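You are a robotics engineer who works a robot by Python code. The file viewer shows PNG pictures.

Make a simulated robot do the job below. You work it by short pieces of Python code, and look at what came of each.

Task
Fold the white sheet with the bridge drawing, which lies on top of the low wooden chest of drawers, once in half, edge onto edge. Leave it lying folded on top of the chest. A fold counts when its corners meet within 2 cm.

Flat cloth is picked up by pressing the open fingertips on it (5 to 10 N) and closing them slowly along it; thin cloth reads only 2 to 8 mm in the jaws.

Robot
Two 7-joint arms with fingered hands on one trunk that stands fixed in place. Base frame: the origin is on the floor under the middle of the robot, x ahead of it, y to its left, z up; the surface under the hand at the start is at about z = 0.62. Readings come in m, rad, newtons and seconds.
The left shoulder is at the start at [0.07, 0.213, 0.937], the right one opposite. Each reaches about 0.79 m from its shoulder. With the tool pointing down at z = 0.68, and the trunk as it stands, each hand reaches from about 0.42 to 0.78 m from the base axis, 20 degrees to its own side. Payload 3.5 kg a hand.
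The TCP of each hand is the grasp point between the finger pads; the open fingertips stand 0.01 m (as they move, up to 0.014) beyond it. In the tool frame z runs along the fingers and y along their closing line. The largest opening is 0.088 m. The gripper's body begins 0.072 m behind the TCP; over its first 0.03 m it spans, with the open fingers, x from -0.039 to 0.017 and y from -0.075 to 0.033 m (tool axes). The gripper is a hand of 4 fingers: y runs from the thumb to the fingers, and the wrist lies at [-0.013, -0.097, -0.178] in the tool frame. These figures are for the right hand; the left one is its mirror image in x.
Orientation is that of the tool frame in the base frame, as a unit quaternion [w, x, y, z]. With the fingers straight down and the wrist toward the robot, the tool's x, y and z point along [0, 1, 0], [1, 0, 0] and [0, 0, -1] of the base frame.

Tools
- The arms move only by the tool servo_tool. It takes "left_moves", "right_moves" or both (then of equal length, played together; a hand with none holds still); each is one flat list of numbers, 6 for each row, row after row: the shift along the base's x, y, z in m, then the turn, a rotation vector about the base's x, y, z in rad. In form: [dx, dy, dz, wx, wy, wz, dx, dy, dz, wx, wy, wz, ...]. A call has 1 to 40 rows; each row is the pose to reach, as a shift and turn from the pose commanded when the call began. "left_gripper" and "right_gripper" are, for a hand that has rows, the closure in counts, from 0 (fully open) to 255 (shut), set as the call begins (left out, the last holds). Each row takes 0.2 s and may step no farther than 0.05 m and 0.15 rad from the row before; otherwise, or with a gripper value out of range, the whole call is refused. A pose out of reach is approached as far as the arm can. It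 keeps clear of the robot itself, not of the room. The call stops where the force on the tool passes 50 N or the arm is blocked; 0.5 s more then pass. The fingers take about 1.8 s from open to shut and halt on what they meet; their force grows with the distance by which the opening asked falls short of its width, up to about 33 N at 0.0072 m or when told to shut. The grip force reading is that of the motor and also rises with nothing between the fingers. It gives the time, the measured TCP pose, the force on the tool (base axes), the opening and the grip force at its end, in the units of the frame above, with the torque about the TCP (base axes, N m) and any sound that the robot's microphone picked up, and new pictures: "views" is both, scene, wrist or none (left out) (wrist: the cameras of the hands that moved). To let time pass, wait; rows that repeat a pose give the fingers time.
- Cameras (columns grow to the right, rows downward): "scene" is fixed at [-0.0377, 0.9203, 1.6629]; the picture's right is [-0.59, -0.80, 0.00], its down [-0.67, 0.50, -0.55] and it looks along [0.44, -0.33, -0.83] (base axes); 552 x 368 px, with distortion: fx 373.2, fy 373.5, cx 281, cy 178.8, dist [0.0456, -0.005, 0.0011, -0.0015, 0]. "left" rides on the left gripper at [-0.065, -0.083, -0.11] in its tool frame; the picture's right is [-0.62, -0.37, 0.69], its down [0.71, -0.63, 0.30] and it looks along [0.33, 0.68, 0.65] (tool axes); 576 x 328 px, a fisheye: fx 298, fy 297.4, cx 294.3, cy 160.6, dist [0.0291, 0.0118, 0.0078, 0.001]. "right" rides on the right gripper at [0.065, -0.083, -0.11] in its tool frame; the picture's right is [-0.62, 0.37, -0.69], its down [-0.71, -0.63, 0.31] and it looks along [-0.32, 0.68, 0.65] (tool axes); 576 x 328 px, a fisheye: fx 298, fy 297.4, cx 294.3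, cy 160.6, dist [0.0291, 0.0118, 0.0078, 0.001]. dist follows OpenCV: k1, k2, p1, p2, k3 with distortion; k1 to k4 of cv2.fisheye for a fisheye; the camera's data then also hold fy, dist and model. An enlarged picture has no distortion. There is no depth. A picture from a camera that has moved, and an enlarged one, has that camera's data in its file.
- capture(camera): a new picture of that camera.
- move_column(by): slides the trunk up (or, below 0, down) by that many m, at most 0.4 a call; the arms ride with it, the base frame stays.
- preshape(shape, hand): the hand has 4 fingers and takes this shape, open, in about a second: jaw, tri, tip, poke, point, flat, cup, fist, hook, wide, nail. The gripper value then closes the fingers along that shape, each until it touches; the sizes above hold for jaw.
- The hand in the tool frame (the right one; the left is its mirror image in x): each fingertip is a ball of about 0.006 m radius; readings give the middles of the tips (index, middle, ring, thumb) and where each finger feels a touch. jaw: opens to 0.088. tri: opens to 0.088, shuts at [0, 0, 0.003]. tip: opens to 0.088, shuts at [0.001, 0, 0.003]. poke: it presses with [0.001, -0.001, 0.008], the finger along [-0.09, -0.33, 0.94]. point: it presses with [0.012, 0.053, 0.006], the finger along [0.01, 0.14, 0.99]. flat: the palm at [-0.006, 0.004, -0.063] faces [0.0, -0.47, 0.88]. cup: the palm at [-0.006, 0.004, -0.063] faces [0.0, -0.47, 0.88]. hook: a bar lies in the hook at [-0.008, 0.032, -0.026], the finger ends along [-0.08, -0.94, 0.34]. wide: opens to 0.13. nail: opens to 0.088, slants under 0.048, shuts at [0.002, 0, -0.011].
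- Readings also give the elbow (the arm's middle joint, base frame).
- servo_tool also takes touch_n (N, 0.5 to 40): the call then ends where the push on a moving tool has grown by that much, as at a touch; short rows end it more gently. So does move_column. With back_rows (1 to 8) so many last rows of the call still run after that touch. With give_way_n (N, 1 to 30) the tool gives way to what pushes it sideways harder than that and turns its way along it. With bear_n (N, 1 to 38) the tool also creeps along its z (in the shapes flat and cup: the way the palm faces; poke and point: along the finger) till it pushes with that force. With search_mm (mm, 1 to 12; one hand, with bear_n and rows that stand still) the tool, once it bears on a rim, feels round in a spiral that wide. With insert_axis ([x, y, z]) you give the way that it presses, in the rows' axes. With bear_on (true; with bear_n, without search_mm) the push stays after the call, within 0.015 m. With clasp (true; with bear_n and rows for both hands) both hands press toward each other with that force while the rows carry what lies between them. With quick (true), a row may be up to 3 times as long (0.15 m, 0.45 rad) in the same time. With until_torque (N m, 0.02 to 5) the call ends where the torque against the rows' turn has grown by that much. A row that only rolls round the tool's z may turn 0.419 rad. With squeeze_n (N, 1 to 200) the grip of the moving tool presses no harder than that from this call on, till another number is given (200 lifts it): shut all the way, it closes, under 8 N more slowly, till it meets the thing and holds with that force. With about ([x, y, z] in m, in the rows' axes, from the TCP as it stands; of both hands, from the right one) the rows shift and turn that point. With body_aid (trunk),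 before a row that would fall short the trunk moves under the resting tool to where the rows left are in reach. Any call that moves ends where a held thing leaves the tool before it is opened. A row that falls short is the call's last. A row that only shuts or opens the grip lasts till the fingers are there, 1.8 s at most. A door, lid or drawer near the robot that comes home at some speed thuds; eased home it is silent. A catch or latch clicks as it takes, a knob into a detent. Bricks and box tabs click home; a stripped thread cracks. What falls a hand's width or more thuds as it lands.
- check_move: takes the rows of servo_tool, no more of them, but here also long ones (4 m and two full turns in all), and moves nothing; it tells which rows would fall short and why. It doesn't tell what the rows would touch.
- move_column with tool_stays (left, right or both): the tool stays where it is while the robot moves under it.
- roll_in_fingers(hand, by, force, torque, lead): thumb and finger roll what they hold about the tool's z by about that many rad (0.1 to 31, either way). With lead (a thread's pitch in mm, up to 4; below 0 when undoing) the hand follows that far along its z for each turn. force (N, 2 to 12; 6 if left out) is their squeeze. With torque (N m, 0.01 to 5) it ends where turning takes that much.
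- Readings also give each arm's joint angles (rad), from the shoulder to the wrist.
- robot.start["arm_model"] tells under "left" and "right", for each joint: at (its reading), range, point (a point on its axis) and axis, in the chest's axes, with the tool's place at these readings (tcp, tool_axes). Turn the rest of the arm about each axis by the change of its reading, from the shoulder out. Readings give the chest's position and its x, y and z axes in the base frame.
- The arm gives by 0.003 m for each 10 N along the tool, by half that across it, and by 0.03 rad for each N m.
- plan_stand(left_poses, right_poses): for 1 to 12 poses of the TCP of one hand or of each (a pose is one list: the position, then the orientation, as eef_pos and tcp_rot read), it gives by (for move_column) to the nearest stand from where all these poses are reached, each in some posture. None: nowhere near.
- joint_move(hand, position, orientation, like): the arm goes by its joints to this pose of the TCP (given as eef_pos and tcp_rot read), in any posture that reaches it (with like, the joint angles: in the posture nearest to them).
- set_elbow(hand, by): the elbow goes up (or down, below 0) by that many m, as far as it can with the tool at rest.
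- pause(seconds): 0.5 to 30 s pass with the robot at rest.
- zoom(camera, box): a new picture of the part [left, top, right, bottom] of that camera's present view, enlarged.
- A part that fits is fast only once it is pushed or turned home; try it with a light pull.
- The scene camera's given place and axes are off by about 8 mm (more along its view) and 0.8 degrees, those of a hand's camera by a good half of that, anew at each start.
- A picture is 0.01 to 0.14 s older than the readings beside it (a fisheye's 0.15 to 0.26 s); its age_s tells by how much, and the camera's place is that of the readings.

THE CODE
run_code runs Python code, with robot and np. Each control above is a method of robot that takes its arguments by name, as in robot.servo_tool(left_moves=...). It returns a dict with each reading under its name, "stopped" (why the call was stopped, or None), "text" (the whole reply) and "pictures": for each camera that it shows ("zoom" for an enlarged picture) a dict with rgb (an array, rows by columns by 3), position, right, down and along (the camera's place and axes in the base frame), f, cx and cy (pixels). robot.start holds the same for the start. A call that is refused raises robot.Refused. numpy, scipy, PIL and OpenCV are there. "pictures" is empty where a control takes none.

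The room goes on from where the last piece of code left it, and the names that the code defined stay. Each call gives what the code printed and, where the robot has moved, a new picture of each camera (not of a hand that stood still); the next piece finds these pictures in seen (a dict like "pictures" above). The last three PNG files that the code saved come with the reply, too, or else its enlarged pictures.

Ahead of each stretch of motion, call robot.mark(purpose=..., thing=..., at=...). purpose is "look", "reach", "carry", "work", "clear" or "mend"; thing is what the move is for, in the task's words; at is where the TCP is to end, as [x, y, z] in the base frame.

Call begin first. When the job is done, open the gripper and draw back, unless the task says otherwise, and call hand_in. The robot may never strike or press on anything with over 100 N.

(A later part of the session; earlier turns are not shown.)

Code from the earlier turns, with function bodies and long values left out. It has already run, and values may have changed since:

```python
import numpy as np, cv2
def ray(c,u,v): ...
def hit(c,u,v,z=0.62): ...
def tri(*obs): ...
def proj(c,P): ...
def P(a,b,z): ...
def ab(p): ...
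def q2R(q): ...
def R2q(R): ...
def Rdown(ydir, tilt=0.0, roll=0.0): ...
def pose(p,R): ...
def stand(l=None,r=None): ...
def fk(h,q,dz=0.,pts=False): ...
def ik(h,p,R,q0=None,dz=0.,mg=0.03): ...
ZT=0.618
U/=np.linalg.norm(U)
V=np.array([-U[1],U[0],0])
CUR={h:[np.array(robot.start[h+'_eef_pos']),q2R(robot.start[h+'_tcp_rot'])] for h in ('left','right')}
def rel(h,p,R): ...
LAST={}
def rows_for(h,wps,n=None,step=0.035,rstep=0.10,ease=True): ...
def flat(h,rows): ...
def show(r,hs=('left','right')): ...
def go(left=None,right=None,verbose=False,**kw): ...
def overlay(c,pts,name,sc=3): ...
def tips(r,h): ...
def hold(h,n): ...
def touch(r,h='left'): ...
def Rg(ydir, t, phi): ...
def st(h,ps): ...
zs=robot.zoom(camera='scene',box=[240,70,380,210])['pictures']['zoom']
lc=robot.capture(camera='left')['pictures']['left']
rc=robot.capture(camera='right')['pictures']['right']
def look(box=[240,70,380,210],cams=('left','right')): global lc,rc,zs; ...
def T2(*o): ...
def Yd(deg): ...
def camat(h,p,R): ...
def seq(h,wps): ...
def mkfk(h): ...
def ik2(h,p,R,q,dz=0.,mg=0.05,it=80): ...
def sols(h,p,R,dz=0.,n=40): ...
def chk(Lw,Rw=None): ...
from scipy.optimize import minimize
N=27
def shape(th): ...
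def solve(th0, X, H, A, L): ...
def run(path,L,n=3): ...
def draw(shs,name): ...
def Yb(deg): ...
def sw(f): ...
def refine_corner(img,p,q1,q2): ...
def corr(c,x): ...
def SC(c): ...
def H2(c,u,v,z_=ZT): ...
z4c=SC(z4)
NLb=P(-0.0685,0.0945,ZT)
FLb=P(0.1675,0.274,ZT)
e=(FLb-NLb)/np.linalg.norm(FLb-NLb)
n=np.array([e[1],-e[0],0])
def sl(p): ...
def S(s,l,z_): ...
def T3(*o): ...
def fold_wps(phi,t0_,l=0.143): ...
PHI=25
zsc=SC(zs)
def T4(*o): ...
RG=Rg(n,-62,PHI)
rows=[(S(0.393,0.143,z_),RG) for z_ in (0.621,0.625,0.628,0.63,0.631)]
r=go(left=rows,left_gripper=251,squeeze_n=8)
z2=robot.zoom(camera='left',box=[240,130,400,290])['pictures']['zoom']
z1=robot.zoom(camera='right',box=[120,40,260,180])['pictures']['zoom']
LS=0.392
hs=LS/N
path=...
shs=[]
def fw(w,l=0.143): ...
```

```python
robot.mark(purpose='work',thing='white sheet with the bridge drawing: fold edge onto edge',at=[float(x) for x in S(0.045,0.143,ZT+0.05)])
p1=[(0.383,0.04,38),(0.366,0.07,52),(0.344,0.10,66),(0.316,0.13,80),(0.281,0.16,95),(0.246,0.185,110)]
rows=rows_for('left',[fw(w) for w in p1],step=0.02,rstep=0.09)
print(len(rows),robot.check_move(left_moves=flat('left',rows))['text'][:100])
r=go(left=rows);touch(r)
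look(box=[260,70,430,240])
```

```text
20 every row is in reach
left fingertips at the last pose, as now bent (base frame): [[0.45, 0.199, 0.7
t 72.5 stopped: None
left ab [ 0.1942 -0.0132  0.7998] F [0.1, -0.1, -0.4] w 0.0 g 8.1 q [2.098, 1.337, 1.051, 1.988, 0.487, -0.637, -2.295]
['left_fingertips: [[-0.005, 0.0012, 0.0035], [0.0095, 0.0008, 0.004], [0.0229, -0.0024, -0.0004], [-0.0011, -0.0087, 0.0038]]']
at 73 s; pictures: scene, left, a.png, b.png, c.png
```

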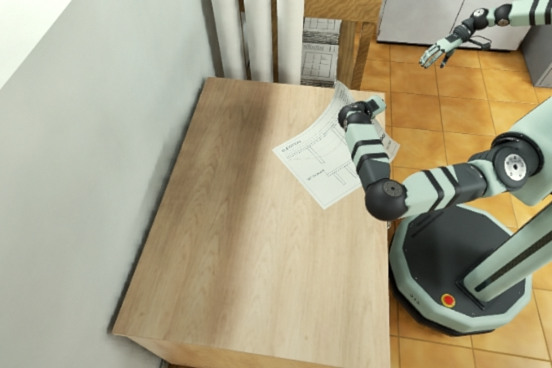

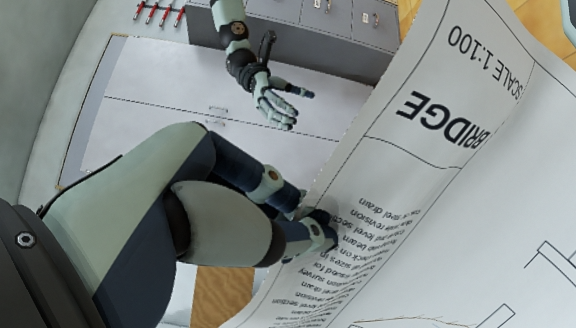

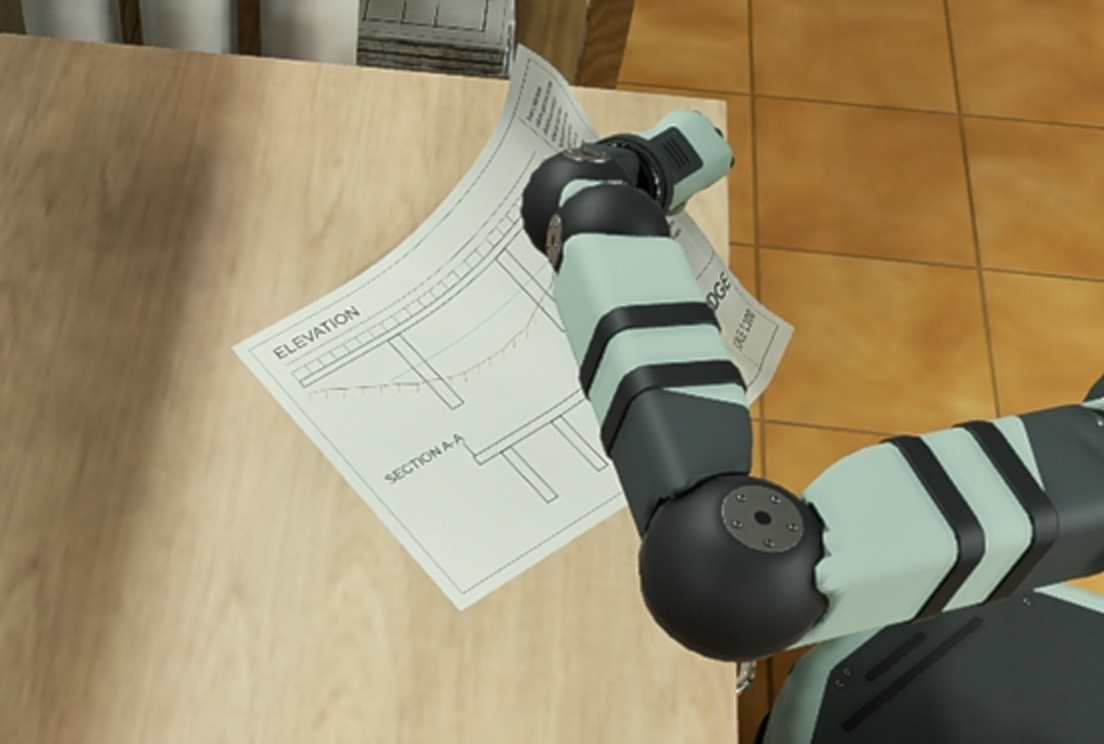

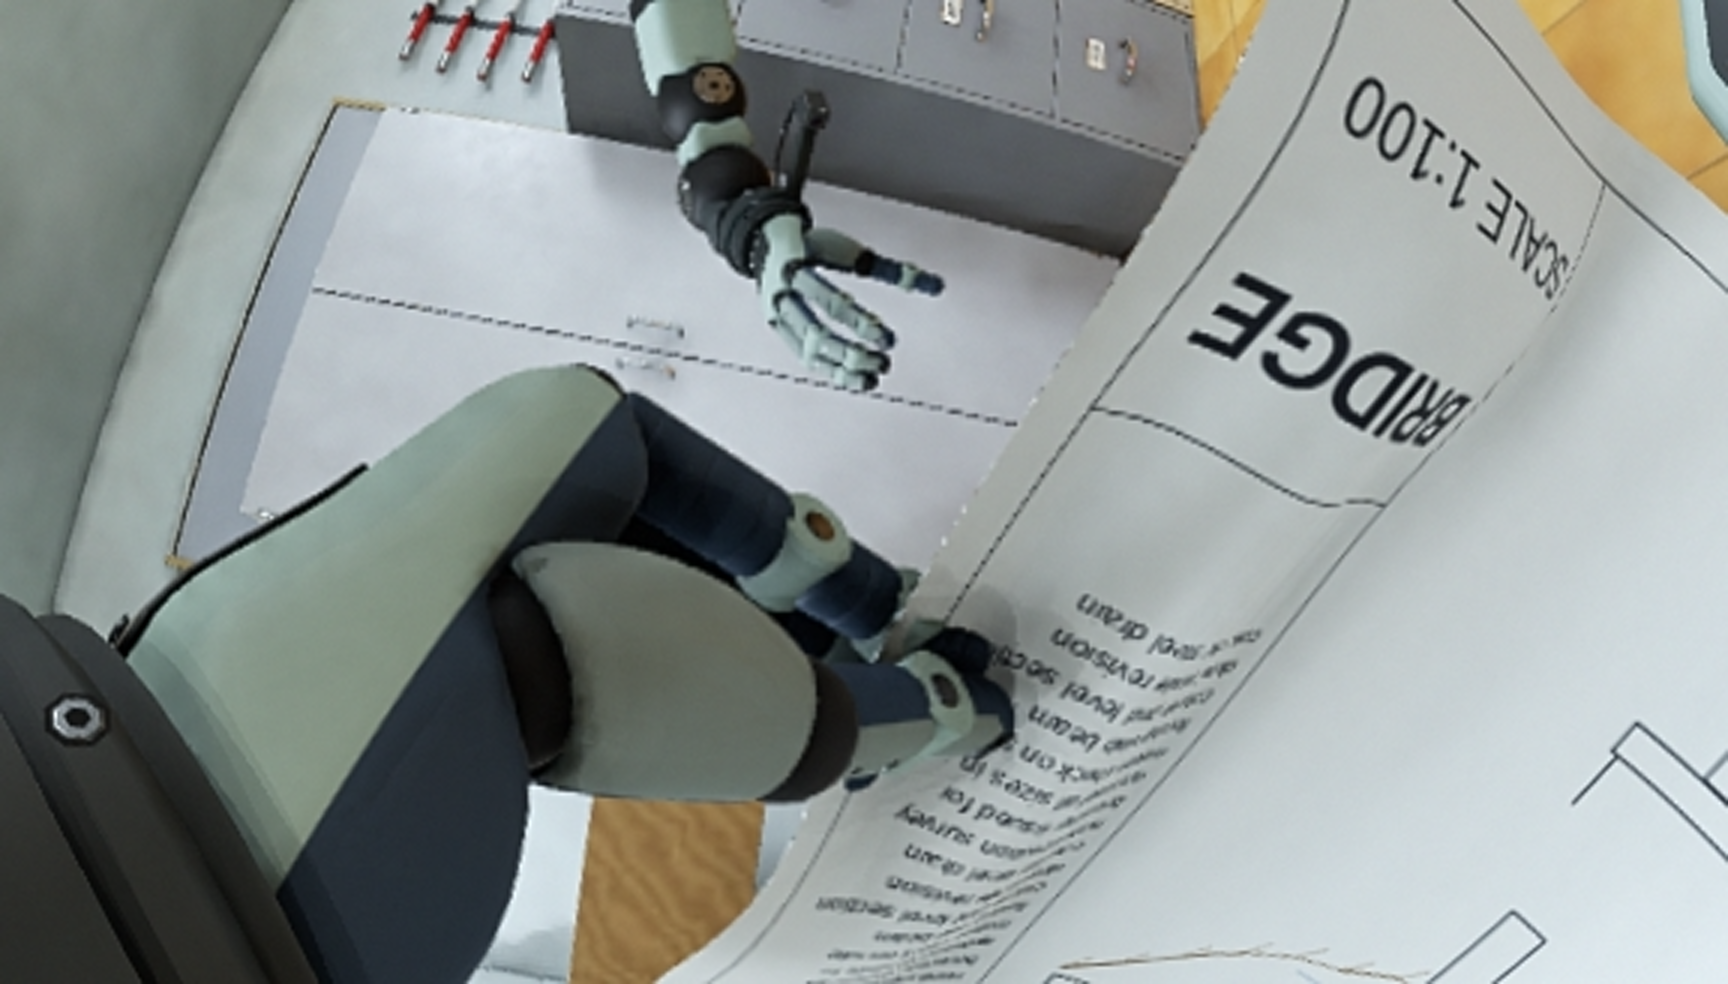

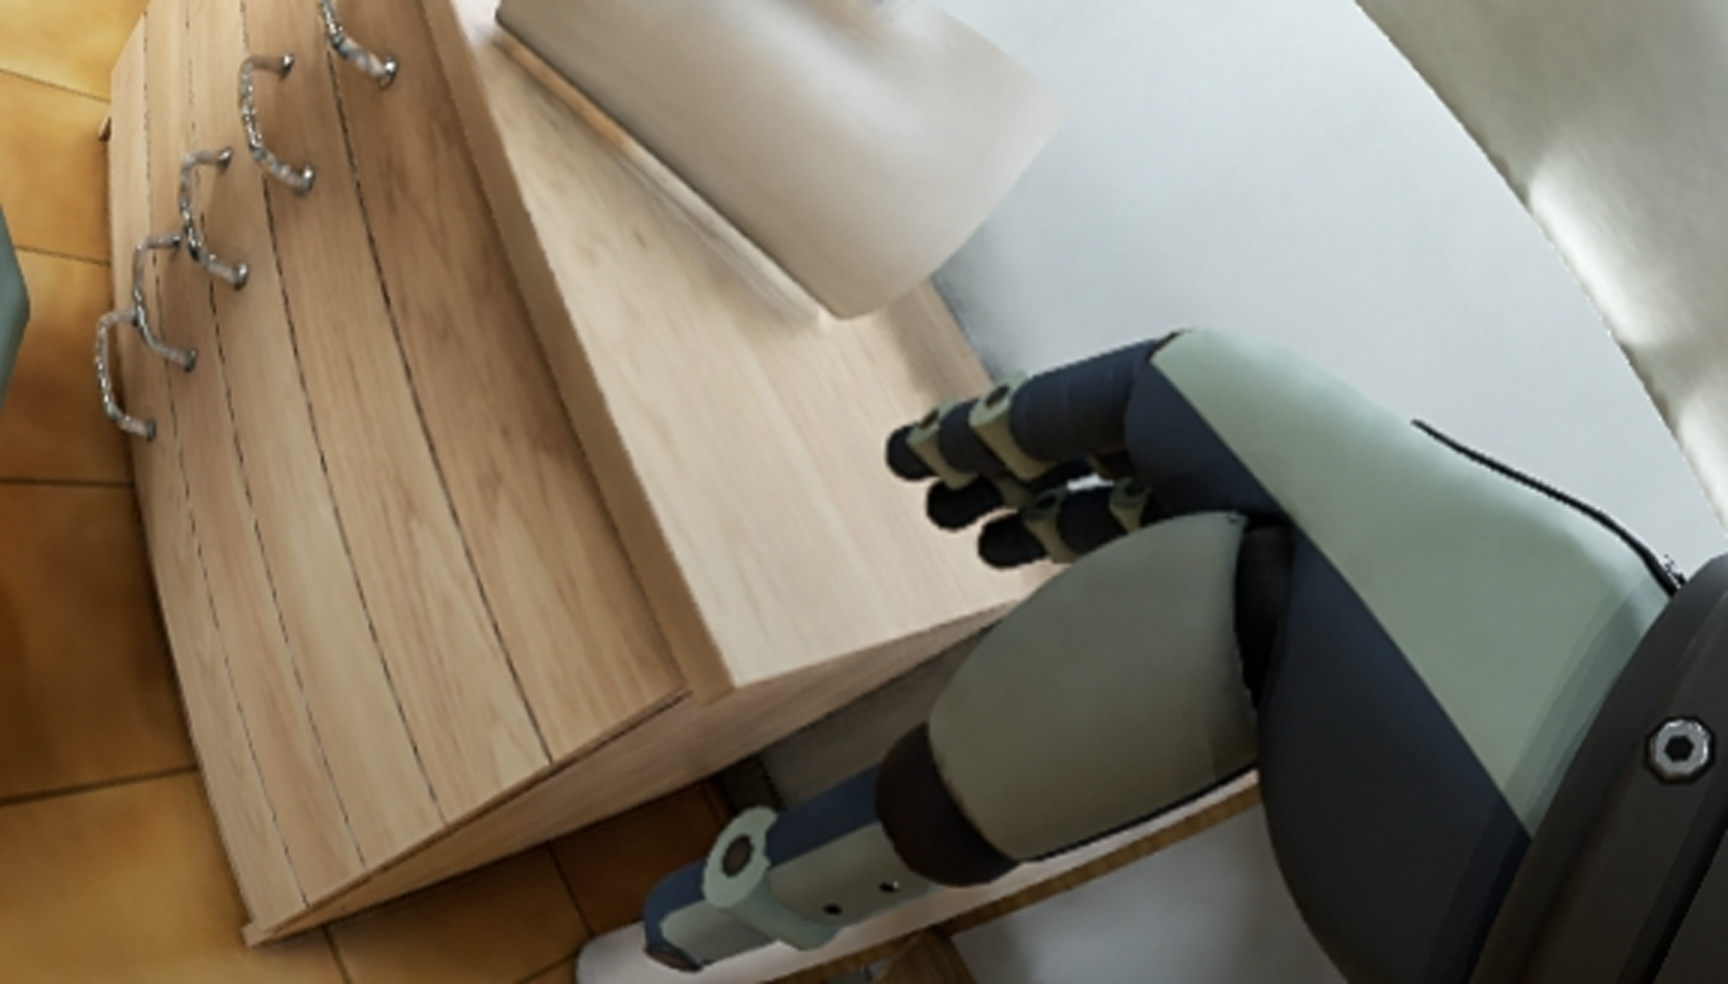

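```python
zsc=SC(zs)
def HS(c,u,v,k=2,z_=ZT): return sl(hit(c,(u+0.5)/k-0.5,(v+0.5)/k-0.5,z_))
print('FL',HS(zsc,232,347),'NL',HS(zsc,461,610))
print('FR',T4((zsc,519,44,2),(rc,1064,110,3)))
print('TCP',sl(LAST['left_eef_pos']))
z2=robot.zoom(camera='left',box=[260,160,370,270])['pictures']['zoom'];overlay(z2,[],'b.png',2)
```

```text
FL [-0.0285  0.3     0.618 ] NL [-0.0021  0.0054  0.618 ]
FR (array([0.2071, 0.2832, 0.8428]), [0.0002, 0.0002])
TCP [0.2447 0.1439 0.7998]
at 73 s; pictures: b.png
```

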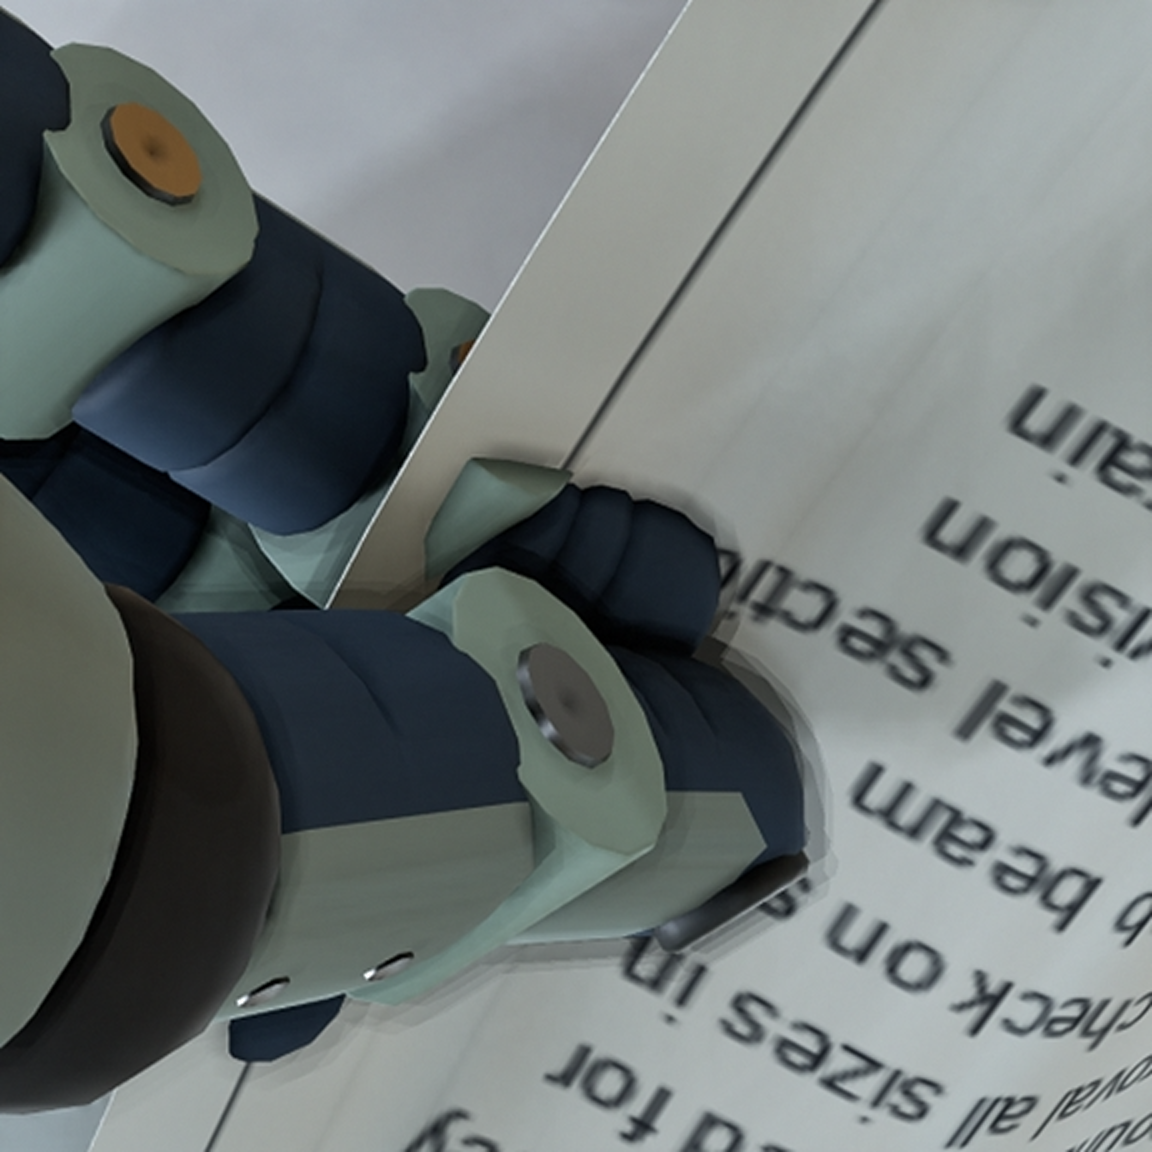

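```python
def onl(c,u,v,l,k=2):
    o,d=ray(c,(u+0.5)/k-0.5,(v+0.5)/k-0.5);t=(l-(o-NLb)@e)/(d@e);return sl(o+t*d)
prof=np.array([onl(zsc,u,v,l) for (u,v),l in zip([(232,347),(300,308),(370,266),(430,220),(475,163),(505,105),(519,44)],(0.3,0.306,0.312,0.315,0.31,0.298,0.283))]);print(prof)
print('NR',T4((zsc,795,327,2),(lc,1330,-150,3)))
def solvep(th0,X,H,L,A=None,ks=0.):
    B=L**3;kf=2e4;kp=3e3
    def f(th):
        x,z=shape(th);d=np.diff(np.r_[th,0 if A is None else A]);wt=np.r_[np.ones(N-1),ks]
        pen=np.minimum(z,0)
        E=0.5*B/hs*(wt*d**2).sum()+hs*z.sum()+0.5*kf*hs*(pen**2).sum()+0.5*kp*((z[-1]-H)**2+(0 if X is None else (x[-1]-X)**2))
        gz=hs+kf*hs*pen;gz[-1]+=kp*(z[-1]-H);gx=0 if X is None else kp*(x[-1]-X)
        cz=np.cumsum(gz[::-1])[::-1][1:]
        g=hs*(np.cos(th)*cz-np.sin(th)*gx);m=B/hs*wt*d;g-=m;g[1:]+=m[:-1]
        return E*100,g*100
    s=minimize(f,th0,jac=True,method='BFGS',options=dict(gtol=1e-5,maxiter=800))
    x,z=shape(s.x);Fx=0 if X is None else -kp*(x[-1]-X)/LS;Fz=-kp*(z[-1]-H)/LS
    return s.x,Fx,Fz,np.abs(np.diff(s.x)).max()/hs
def runp(path,L,ks=0.,n_=3):
    th=np.zeros(N);out=[];prev=np.array([LS,0,0.]);sh=[]
    for w in path:
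        w=np.array(w,float)
        for k in range(1,n_+1):
            c=prev+(w-prev)*k/n_;th,Fx,Fz,km=solvep(th,c[0],c[1],L,np.radians(c[2]),ks)
        prev=w;out.append(f'{Fx/(1-Fz):+.2f}/{km:.0f}/{np.degrees(th[-1]):.0f}');sh.append(shape(th))
    return out,sh
path=[(0.37,0.07,52),(0.33,0.13,80),(0.26,0.182,110),(0.24,0.215,122),(0.20,0.22,130),(0.15,0.205,132),(0.11,0.175,132),(0.075,0.135,130),(0.05,0.09,127),(0.03,0.04,124)]
shs=[]
for L in (0.05,0.07,0.1):
    o,sh=runp(path,L);sh.append((prof[:,0]+0.0285,prof[:,2]-ZT));shs.append(sh);print(L,o)
draw(shs,'a.png')
```

```text
[[-0.0284  0.3     0.618 ]
 [ 0.0387  0.306   0.6203]
 [ 0.1094  0.312   0.6258]
 [ 0.1687  0.315   0.6465]
 [ 0.2038  0.31    0.6993]
 [ 0.2155  0.298   0.7667]
 [ 0.207   0.283   0.8427]]
NR (array([0.2566, 0.0095, 0.7837]), [0.003, 0.003])
0.05 ['+0.42/7/46', '+0.36/8/66', '+0.05/13/86', '+0.16/12/84', '-0.06/16/93', '-0.17/23/107', '-0.18/30/120', '-0.15/36/134', '-0.09/42/149', '-0.04/48/163']
0.07 ['+0.17/7/46', '+0.19/8/66', '-0.06/11/90', '+0.04/10/86', '-0.14/12/98', '-0.23/17/116', '-0.22/21/135', '-0.18/25/156', '-0.13/29/176', '-0.06/33/198']
0.1 ['-0.37/7/46', '-0.17/7/67', '-0.25/10/93', '-0.18/8/90', '-0.28/10/104', '-0.30/14/125', '-0.25/17/147', '-0.17/20/171', '-0.08/23/194', '+0.01/25/218']
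at 73 s; pictures: a.png
```

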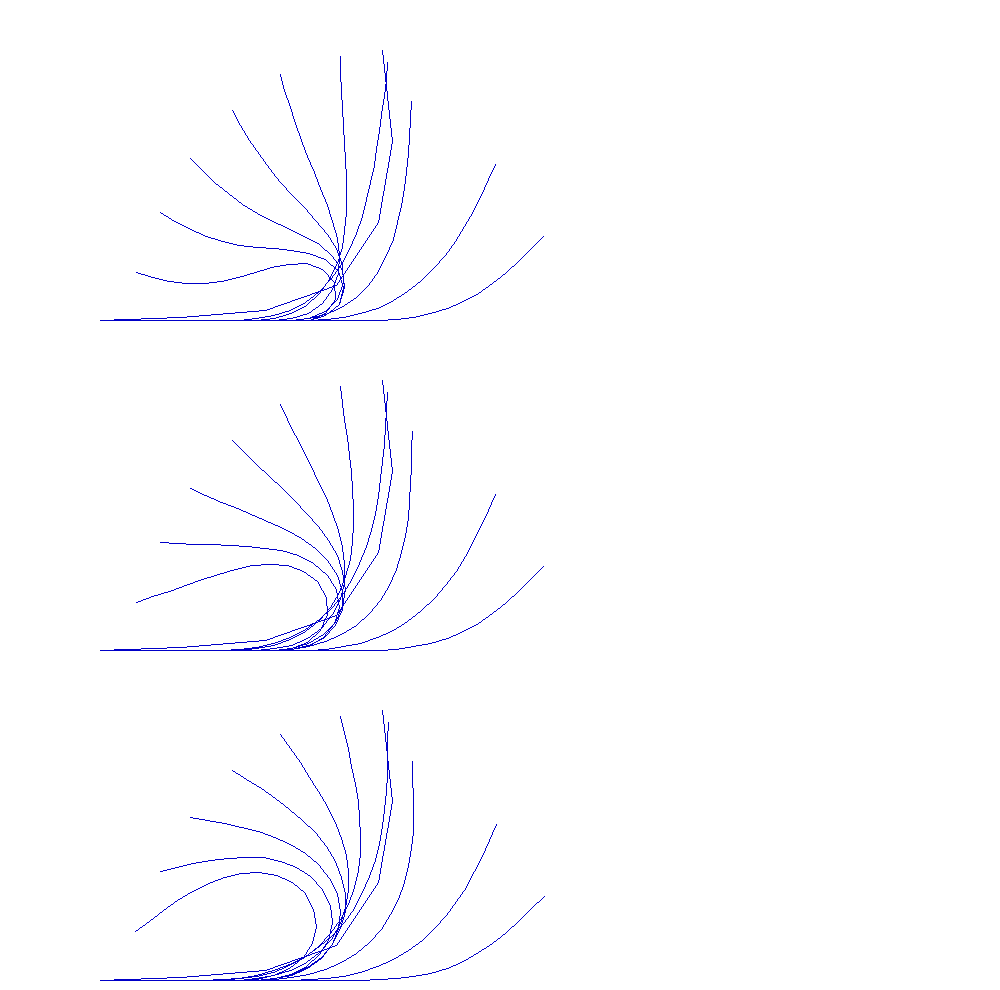

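```python
o,d=ray(zsc,795/2,327/2);tc=np.array(LAST['left_eef_pos']);bq=(o-tc)@d;disc=bq**2-((o-tc)@(o-tc)-0.145**2)
print('NR by distance',[sl(o+d*(-bq+sg*np.sqrt(max(disc,0)))) for sg in (1,-1)])
def setframe(nl,fl):
    global NLb,FLb,e,n
    NLb=np.array(nl);FLb=np.array(fl);e=(FLb-NLb);e[2]=0;e/=np.linalg.norm(e);n=np.array([e[1],-e[0],0])
    print('frame: psi',np.degrees(np.arctan2(n@V,n@U)),'NL',ab(NLb),'FL',ab(FLb),'len',np.linalg.norm(FLb-NLb))
setframe(hit(zsc,460.5/2,609.5/2,ZT),hit(zsc,231.5/2,346.5/2,ZT))
print(sl(CUR['left'][0]))
p2=[((0.24,0.205,114),0.13),((0.20,0.213,121),0.142),((0.155,0.20,129),0.146),((0.115,0.17,133),0.146)]
rows=rows_for('left',[fw(w,l) for w,l in p2],step=0.018,rstep=0.08)
print(len(rows),robot.check_move(left_moves=flat('left',rows))['text'][:100])
r=go(left=rows);touch(r)
look(box=[250,70,420,240])
```

```text
NR by distance [array([0.3027, 0.0386, 0.7187]), array([ 0.2428, -0.0011,  0.7983])]
frame: psi -47.62692309210683 NL [-0.0655  0.0994  0.618 ] FL [0.153  0.2987 0.618 ] len 0.29575790627900334
[0.2594 0.1149 0.803 ]
12 every row is in reach
left fingertips at the last pose, as now bent (base frame): [[0.486, 0.341, 0.
t 75.5 stopped: None
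left ab [0.1175 0.1124 0.7839] F [0.0, 0.0, -0.3] w 0.0 g 7.9 q [1.632, 1.391, 1.124, 1.389, -0.257, -1.243, -1.983]
['left_fingertips: [[-0.0045, -0.0007, 0.0033], [0.0098, 0.0014, 0.003], [0.0229, -0.0024, -0.0004], [-0.0023, -0.0094, 0.0047]]']
at 76 s; pictures: scene, left, a.png, b.png, c.png
```

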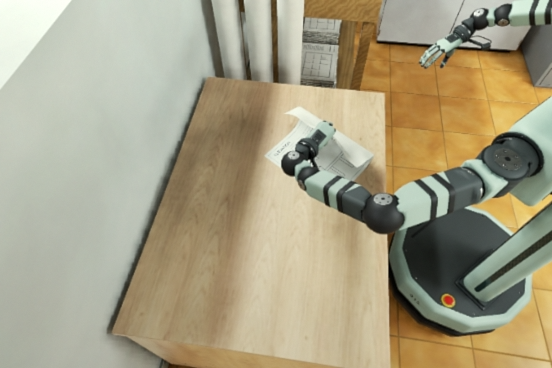

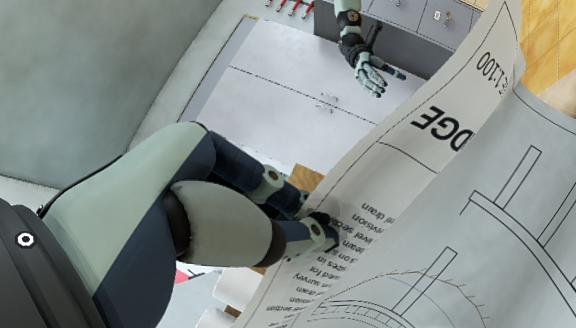

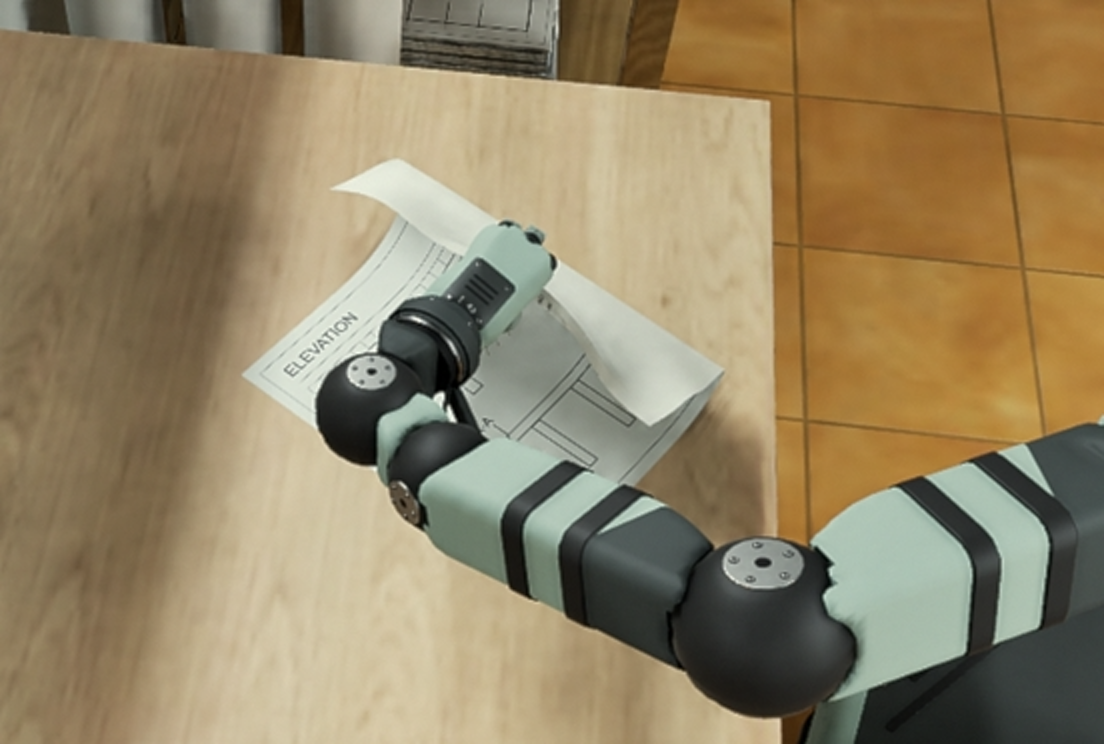

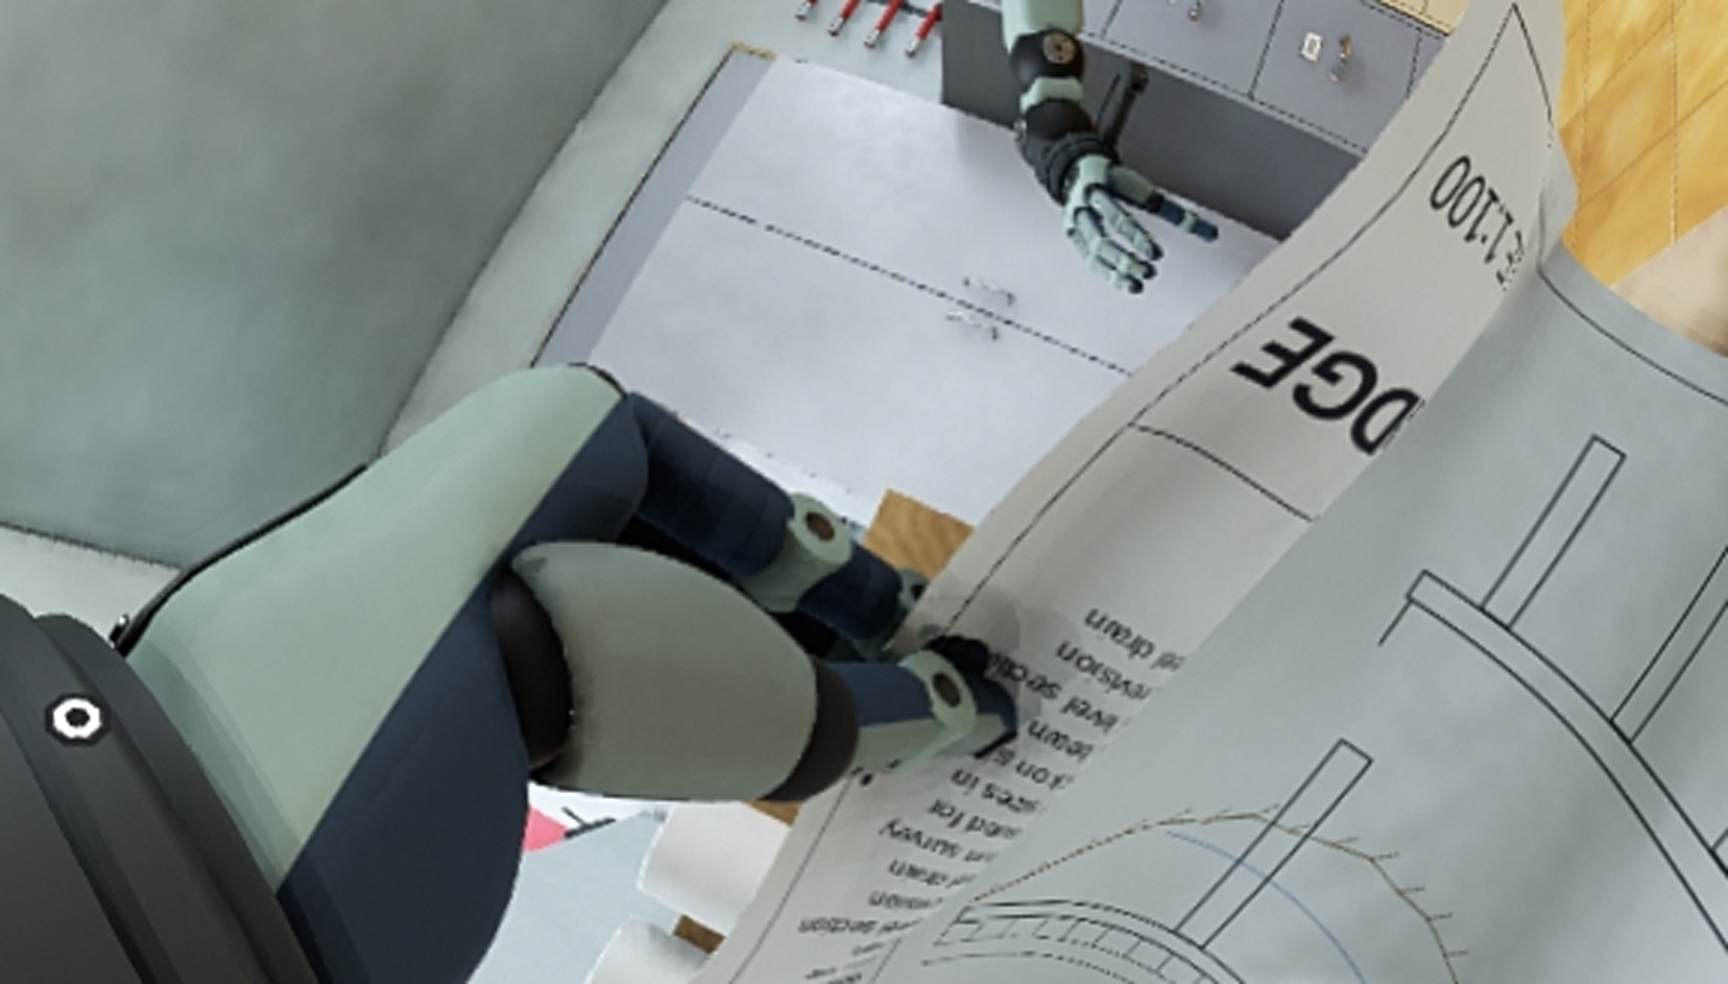

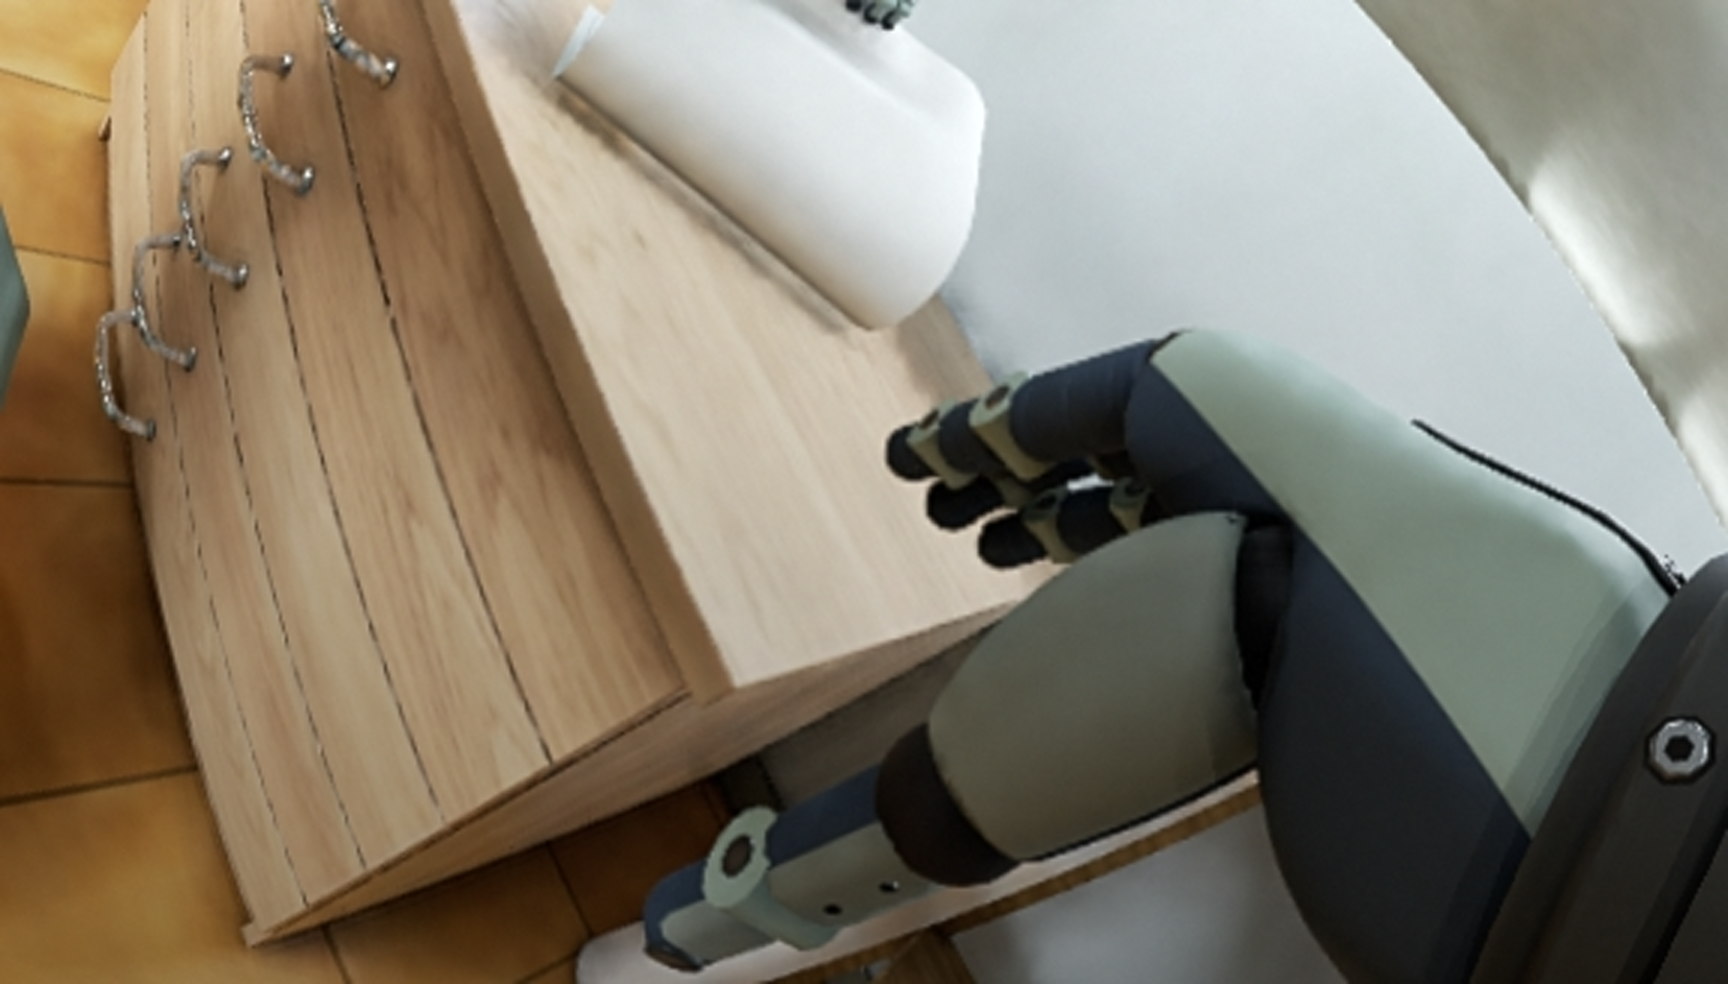

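```python
z4=robot.zoom(camera='scene',box=[255,100,385,200])['pictures']['zoom'];overlay(z4,[],'a.png',3)
zsc=SC(zs)
for nm,p in dict(FL=(243,376),short=(316,426),far1=(300,325),near1=(635,483),near2=(670,448)).items(): print(nm,HS(zsc,*p))
print('TCP',sl(LAST['left_eef_pos']))
def bydist(c,u,v,k,D):
    o,d=ray(c,(u+0.5)/k-0.5,(v+0.5)/k-0.5);tc=np.array(LAST['left_eef_pos']);bq=(o-tc)@d;disc=bq**2-((o-tc)@(o-tc)-D**2)
    return [sl(o+d*(-bq+sg*np.sqrt(max(disc,0)))) for sg in (1,-1)]
print('FR',bydist(zsc,331,188,2,0.149),'NR',bydist(zsc,649,426,2,0.144))
print('NR',T4((zsc,649,426,2),(lc,1515,-75,3)))
```

```text
FL [-0.0378  0.2864  0.618 ]
short [-0.0181  0.2128  0.618 ]
far1 [0.0291 0.3032 0.618 ]
near1 [0.1504 0.0295 0.618 ]
near2 [0.194  0.0385 0.618 ]
TCP [0.1138 0.1439 0.7839]
FR [array([0.0344, 0.2684, 0.8037]), array([0.0152, 0.2416, 0.8382])] NR [array([0.1384, 0.0228, 0.71  ]), array([0.111 , 0.0029, 0.7549])]
NR (array([0.1169, 0.0094, 0.7496]), [0.004, 0.004])
at 76 s; pictures: a.png
```

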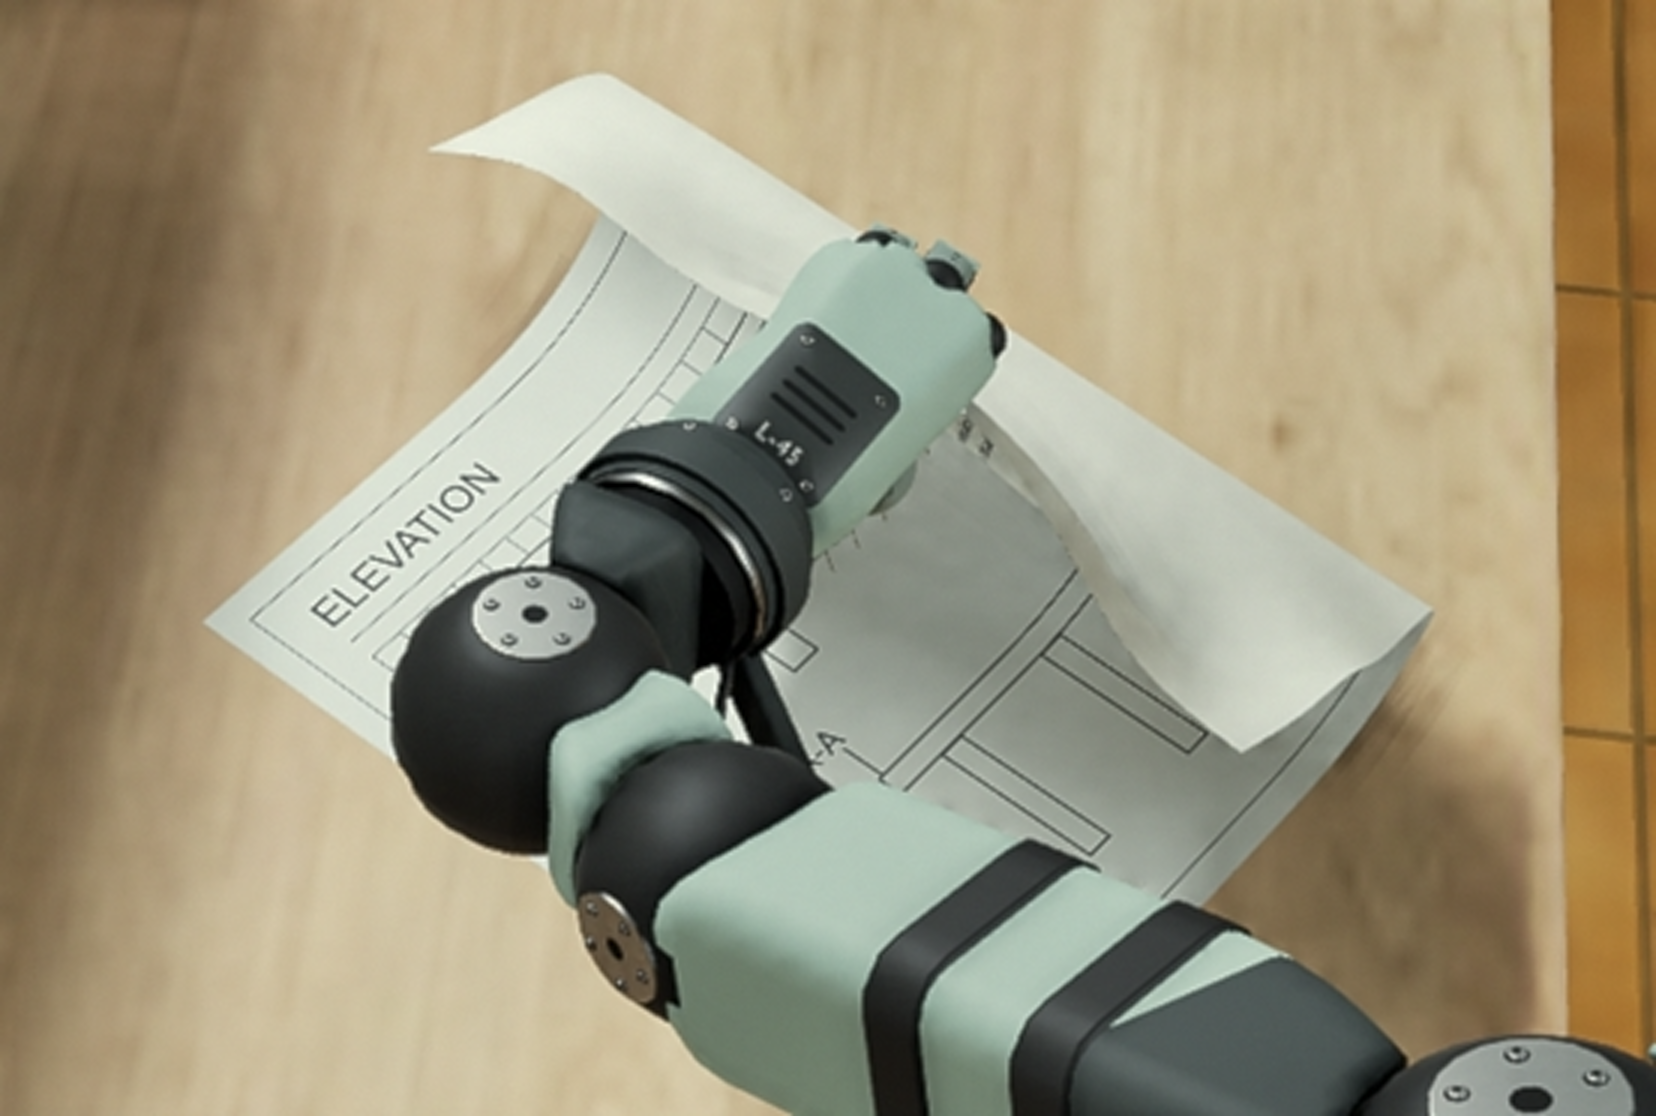

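```python
z4c=SC(z4)
def HW(c,u,v,k,z_=ZT): return hit(c,(u+0.5)/k-0.5,(v+0.5)/k-0.5,z_)
pFL=HW(z4c,203,623,3);ps=HW(z4c,545,868,3);pf=HW(z4c,370,479,3);pn=HW(z4c,1205,897,3)
d1=(pFL-ps)/np.linalg.norm(pFL-ps);d2=(pf-pFL)/np.linalg.norm(pf-pFL);print(np.degrees(np.arccos(d1@d2)))
ee=d1+np.array([-d2[1],d2[0],0]);ee/=np.linalg.norm(ee)
setframe(pFL-0.297*ee,pFL)
print('near edge',sl(pn),'TCP',sl(LAST['left_eef_pos']),'elbow',ab(LAST['left_elbow']))
print('crease ends',ab(S(0.21,0,ZT)),ab(S(0.21,0.297,ZT)))
p3=[((0.08,0.125,132),0.124),((0.055,0.08,129),0.135),((0.035,0.04,122),0.145),((0.021,0.01,108),0.145)]
print(chk([fw(w,l) for w,l in p3],[tuple(CUR['right'])]*4))
# right hand, flat: finger tips about here in the tool frame
FT=np.array([-0.009,0.088,-0.018])
def rflat(tip,yaw,t=10,roll=0):
    R=Rdown(Yd(yaw),t,roll);return (np.array(tip)-R.apply(FT),R)
for nm,tip in dict(hold=S(0.13,0.03,0.626),c0=S(0.19,0.03,0.626),c1=S(0.19,0.10,0.626),c2=S(0.19,0.16,0.626),c3=S(0.19,0.22,0.626),c4=S(0.19,0.28,0.626)).items():
    print(nm,ab(tip).round(3),[st('right',[pose(*rflat(tip,yaw,12))]) for yaw in (70,85,100,115)])
```

```text
90.65516971084205
frame: psi -34.25477347724114 NL [-0.046   0.0762  0.618 ] FL [0.1212 0.3217 0.618 ] len 0.297
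near edge [0.124  0.0021 0.618 ] TCP [0.1148 0.1219 0.7839] elbow [-0.2311 -0.0108  0.9264]
crease ends [ 0.1276 -0.042   0.618 ] [0.2948 0.2035 0.618 ]
OK
hold [0.078 0.028 0.626] ['None', '0.0', '0.0', '0.0']
c0 [ 0.128 -0.006  0.626] ['0.0', '0.0', '0.0', '0.0']
c1 [0.167 0.052 0.626] ['-0.1', '0.0', '0.0', '-0.1']
c2 [0.201 0.102 0.626] ['-0.1', '-0.1', '-0.2', '-0.2']
c3 [0.235 0.151 0.626] ['None', '-0.2', '-0.2', '-0.2']
c4 [0.269 0.201 0.626] ['None', 'None', 'None', 'None']
at 76 s; pictures: scene
```

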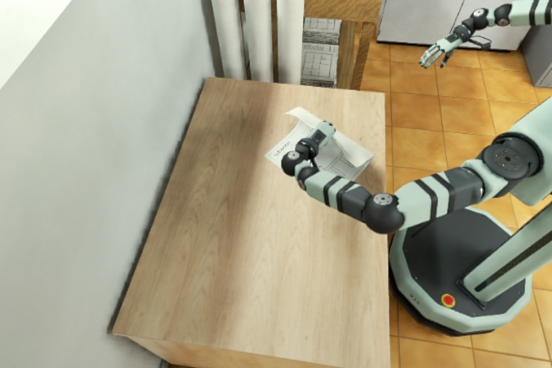

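```python
robot.mark(purpose='reach',thing='lower half of the white sheet with the bridge drawing: hold it down',at=[float(x) for x in rflat(S(0.13,0.03,0.626),90,12)[0]])
r=robot.preshape(shape='flat',hand='right');LAST.update(r);print(r['text'])
rc=robot.capture(camera='right')['pictures']['right'];overlay(rc,tips(r,'right'),'c.png')
z5=robot.zoom(camera='scene',box=[405,0,525,90])['pictures']['zoom'];overlay(z5,[],'a.png',2)
```

```text
time: 76.7
left_eef_pos: [0.4875, 0.3477, 0.7836]
left_tcp_rot: [0.364, 0.908, 0.066, 0.197]
left_ft_force: [0.3, 0.0, -0.6]
left_wrist_torque: [0.06, 0.02, -0.03]
left_width: 0.0
left_grasp_force: 7.7
left_shape: jaw
left_fingertips: [[-0.0045, -0.0007, 0.0033], [0.0098, 0.0014, 0.003], [0.0229, -0.0024, -0.0004], [-0.0023, -0.0094, 0.0047]]
left_joint angles: [1.63, 1.391, 1.126, 1.388, -0.258, -1.244, -1.979]
left_elbow: [0.1516, 0.4995, 0.9264]
right_eef_pos: [0.5218, -0.1903, 0.7457]
right_tcp_rot: [0.017, 0.085, 0.978, 0.191]
right_ft_force: [-0.6, 0.0, 0.1]
right_wrist_torque: [0.02, -0.03, 0.02]
right_width: 0.0
right_grasp_force: 0.1
right_shape: flat
right_fingertips: [[0.0088, 0.0794, -0.0191], [-0.0093, 0.0838, -0.0114], [-0.0268, 0.0792, -0.0168], [0.0411, 0.0428, -0.0376]]
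right_joint angles: [2.042, 0.916, 0.679, 1.566, -0.012, -0.826, -1.744]
right_elbow: [0.2521, -0.4355, 1.0031]
trunk travel left (down, up): [-0.5, 0.34]
chest position: [0.003, 0.0013, 0.9363]
chest axes: [[1.0, 0.0, -0.0029], [0.0, 1.0, -0.0006], [0.0029, 0.0006, 1.0]]
at 77 s; pictures: scene, right, c.png, a.png
```

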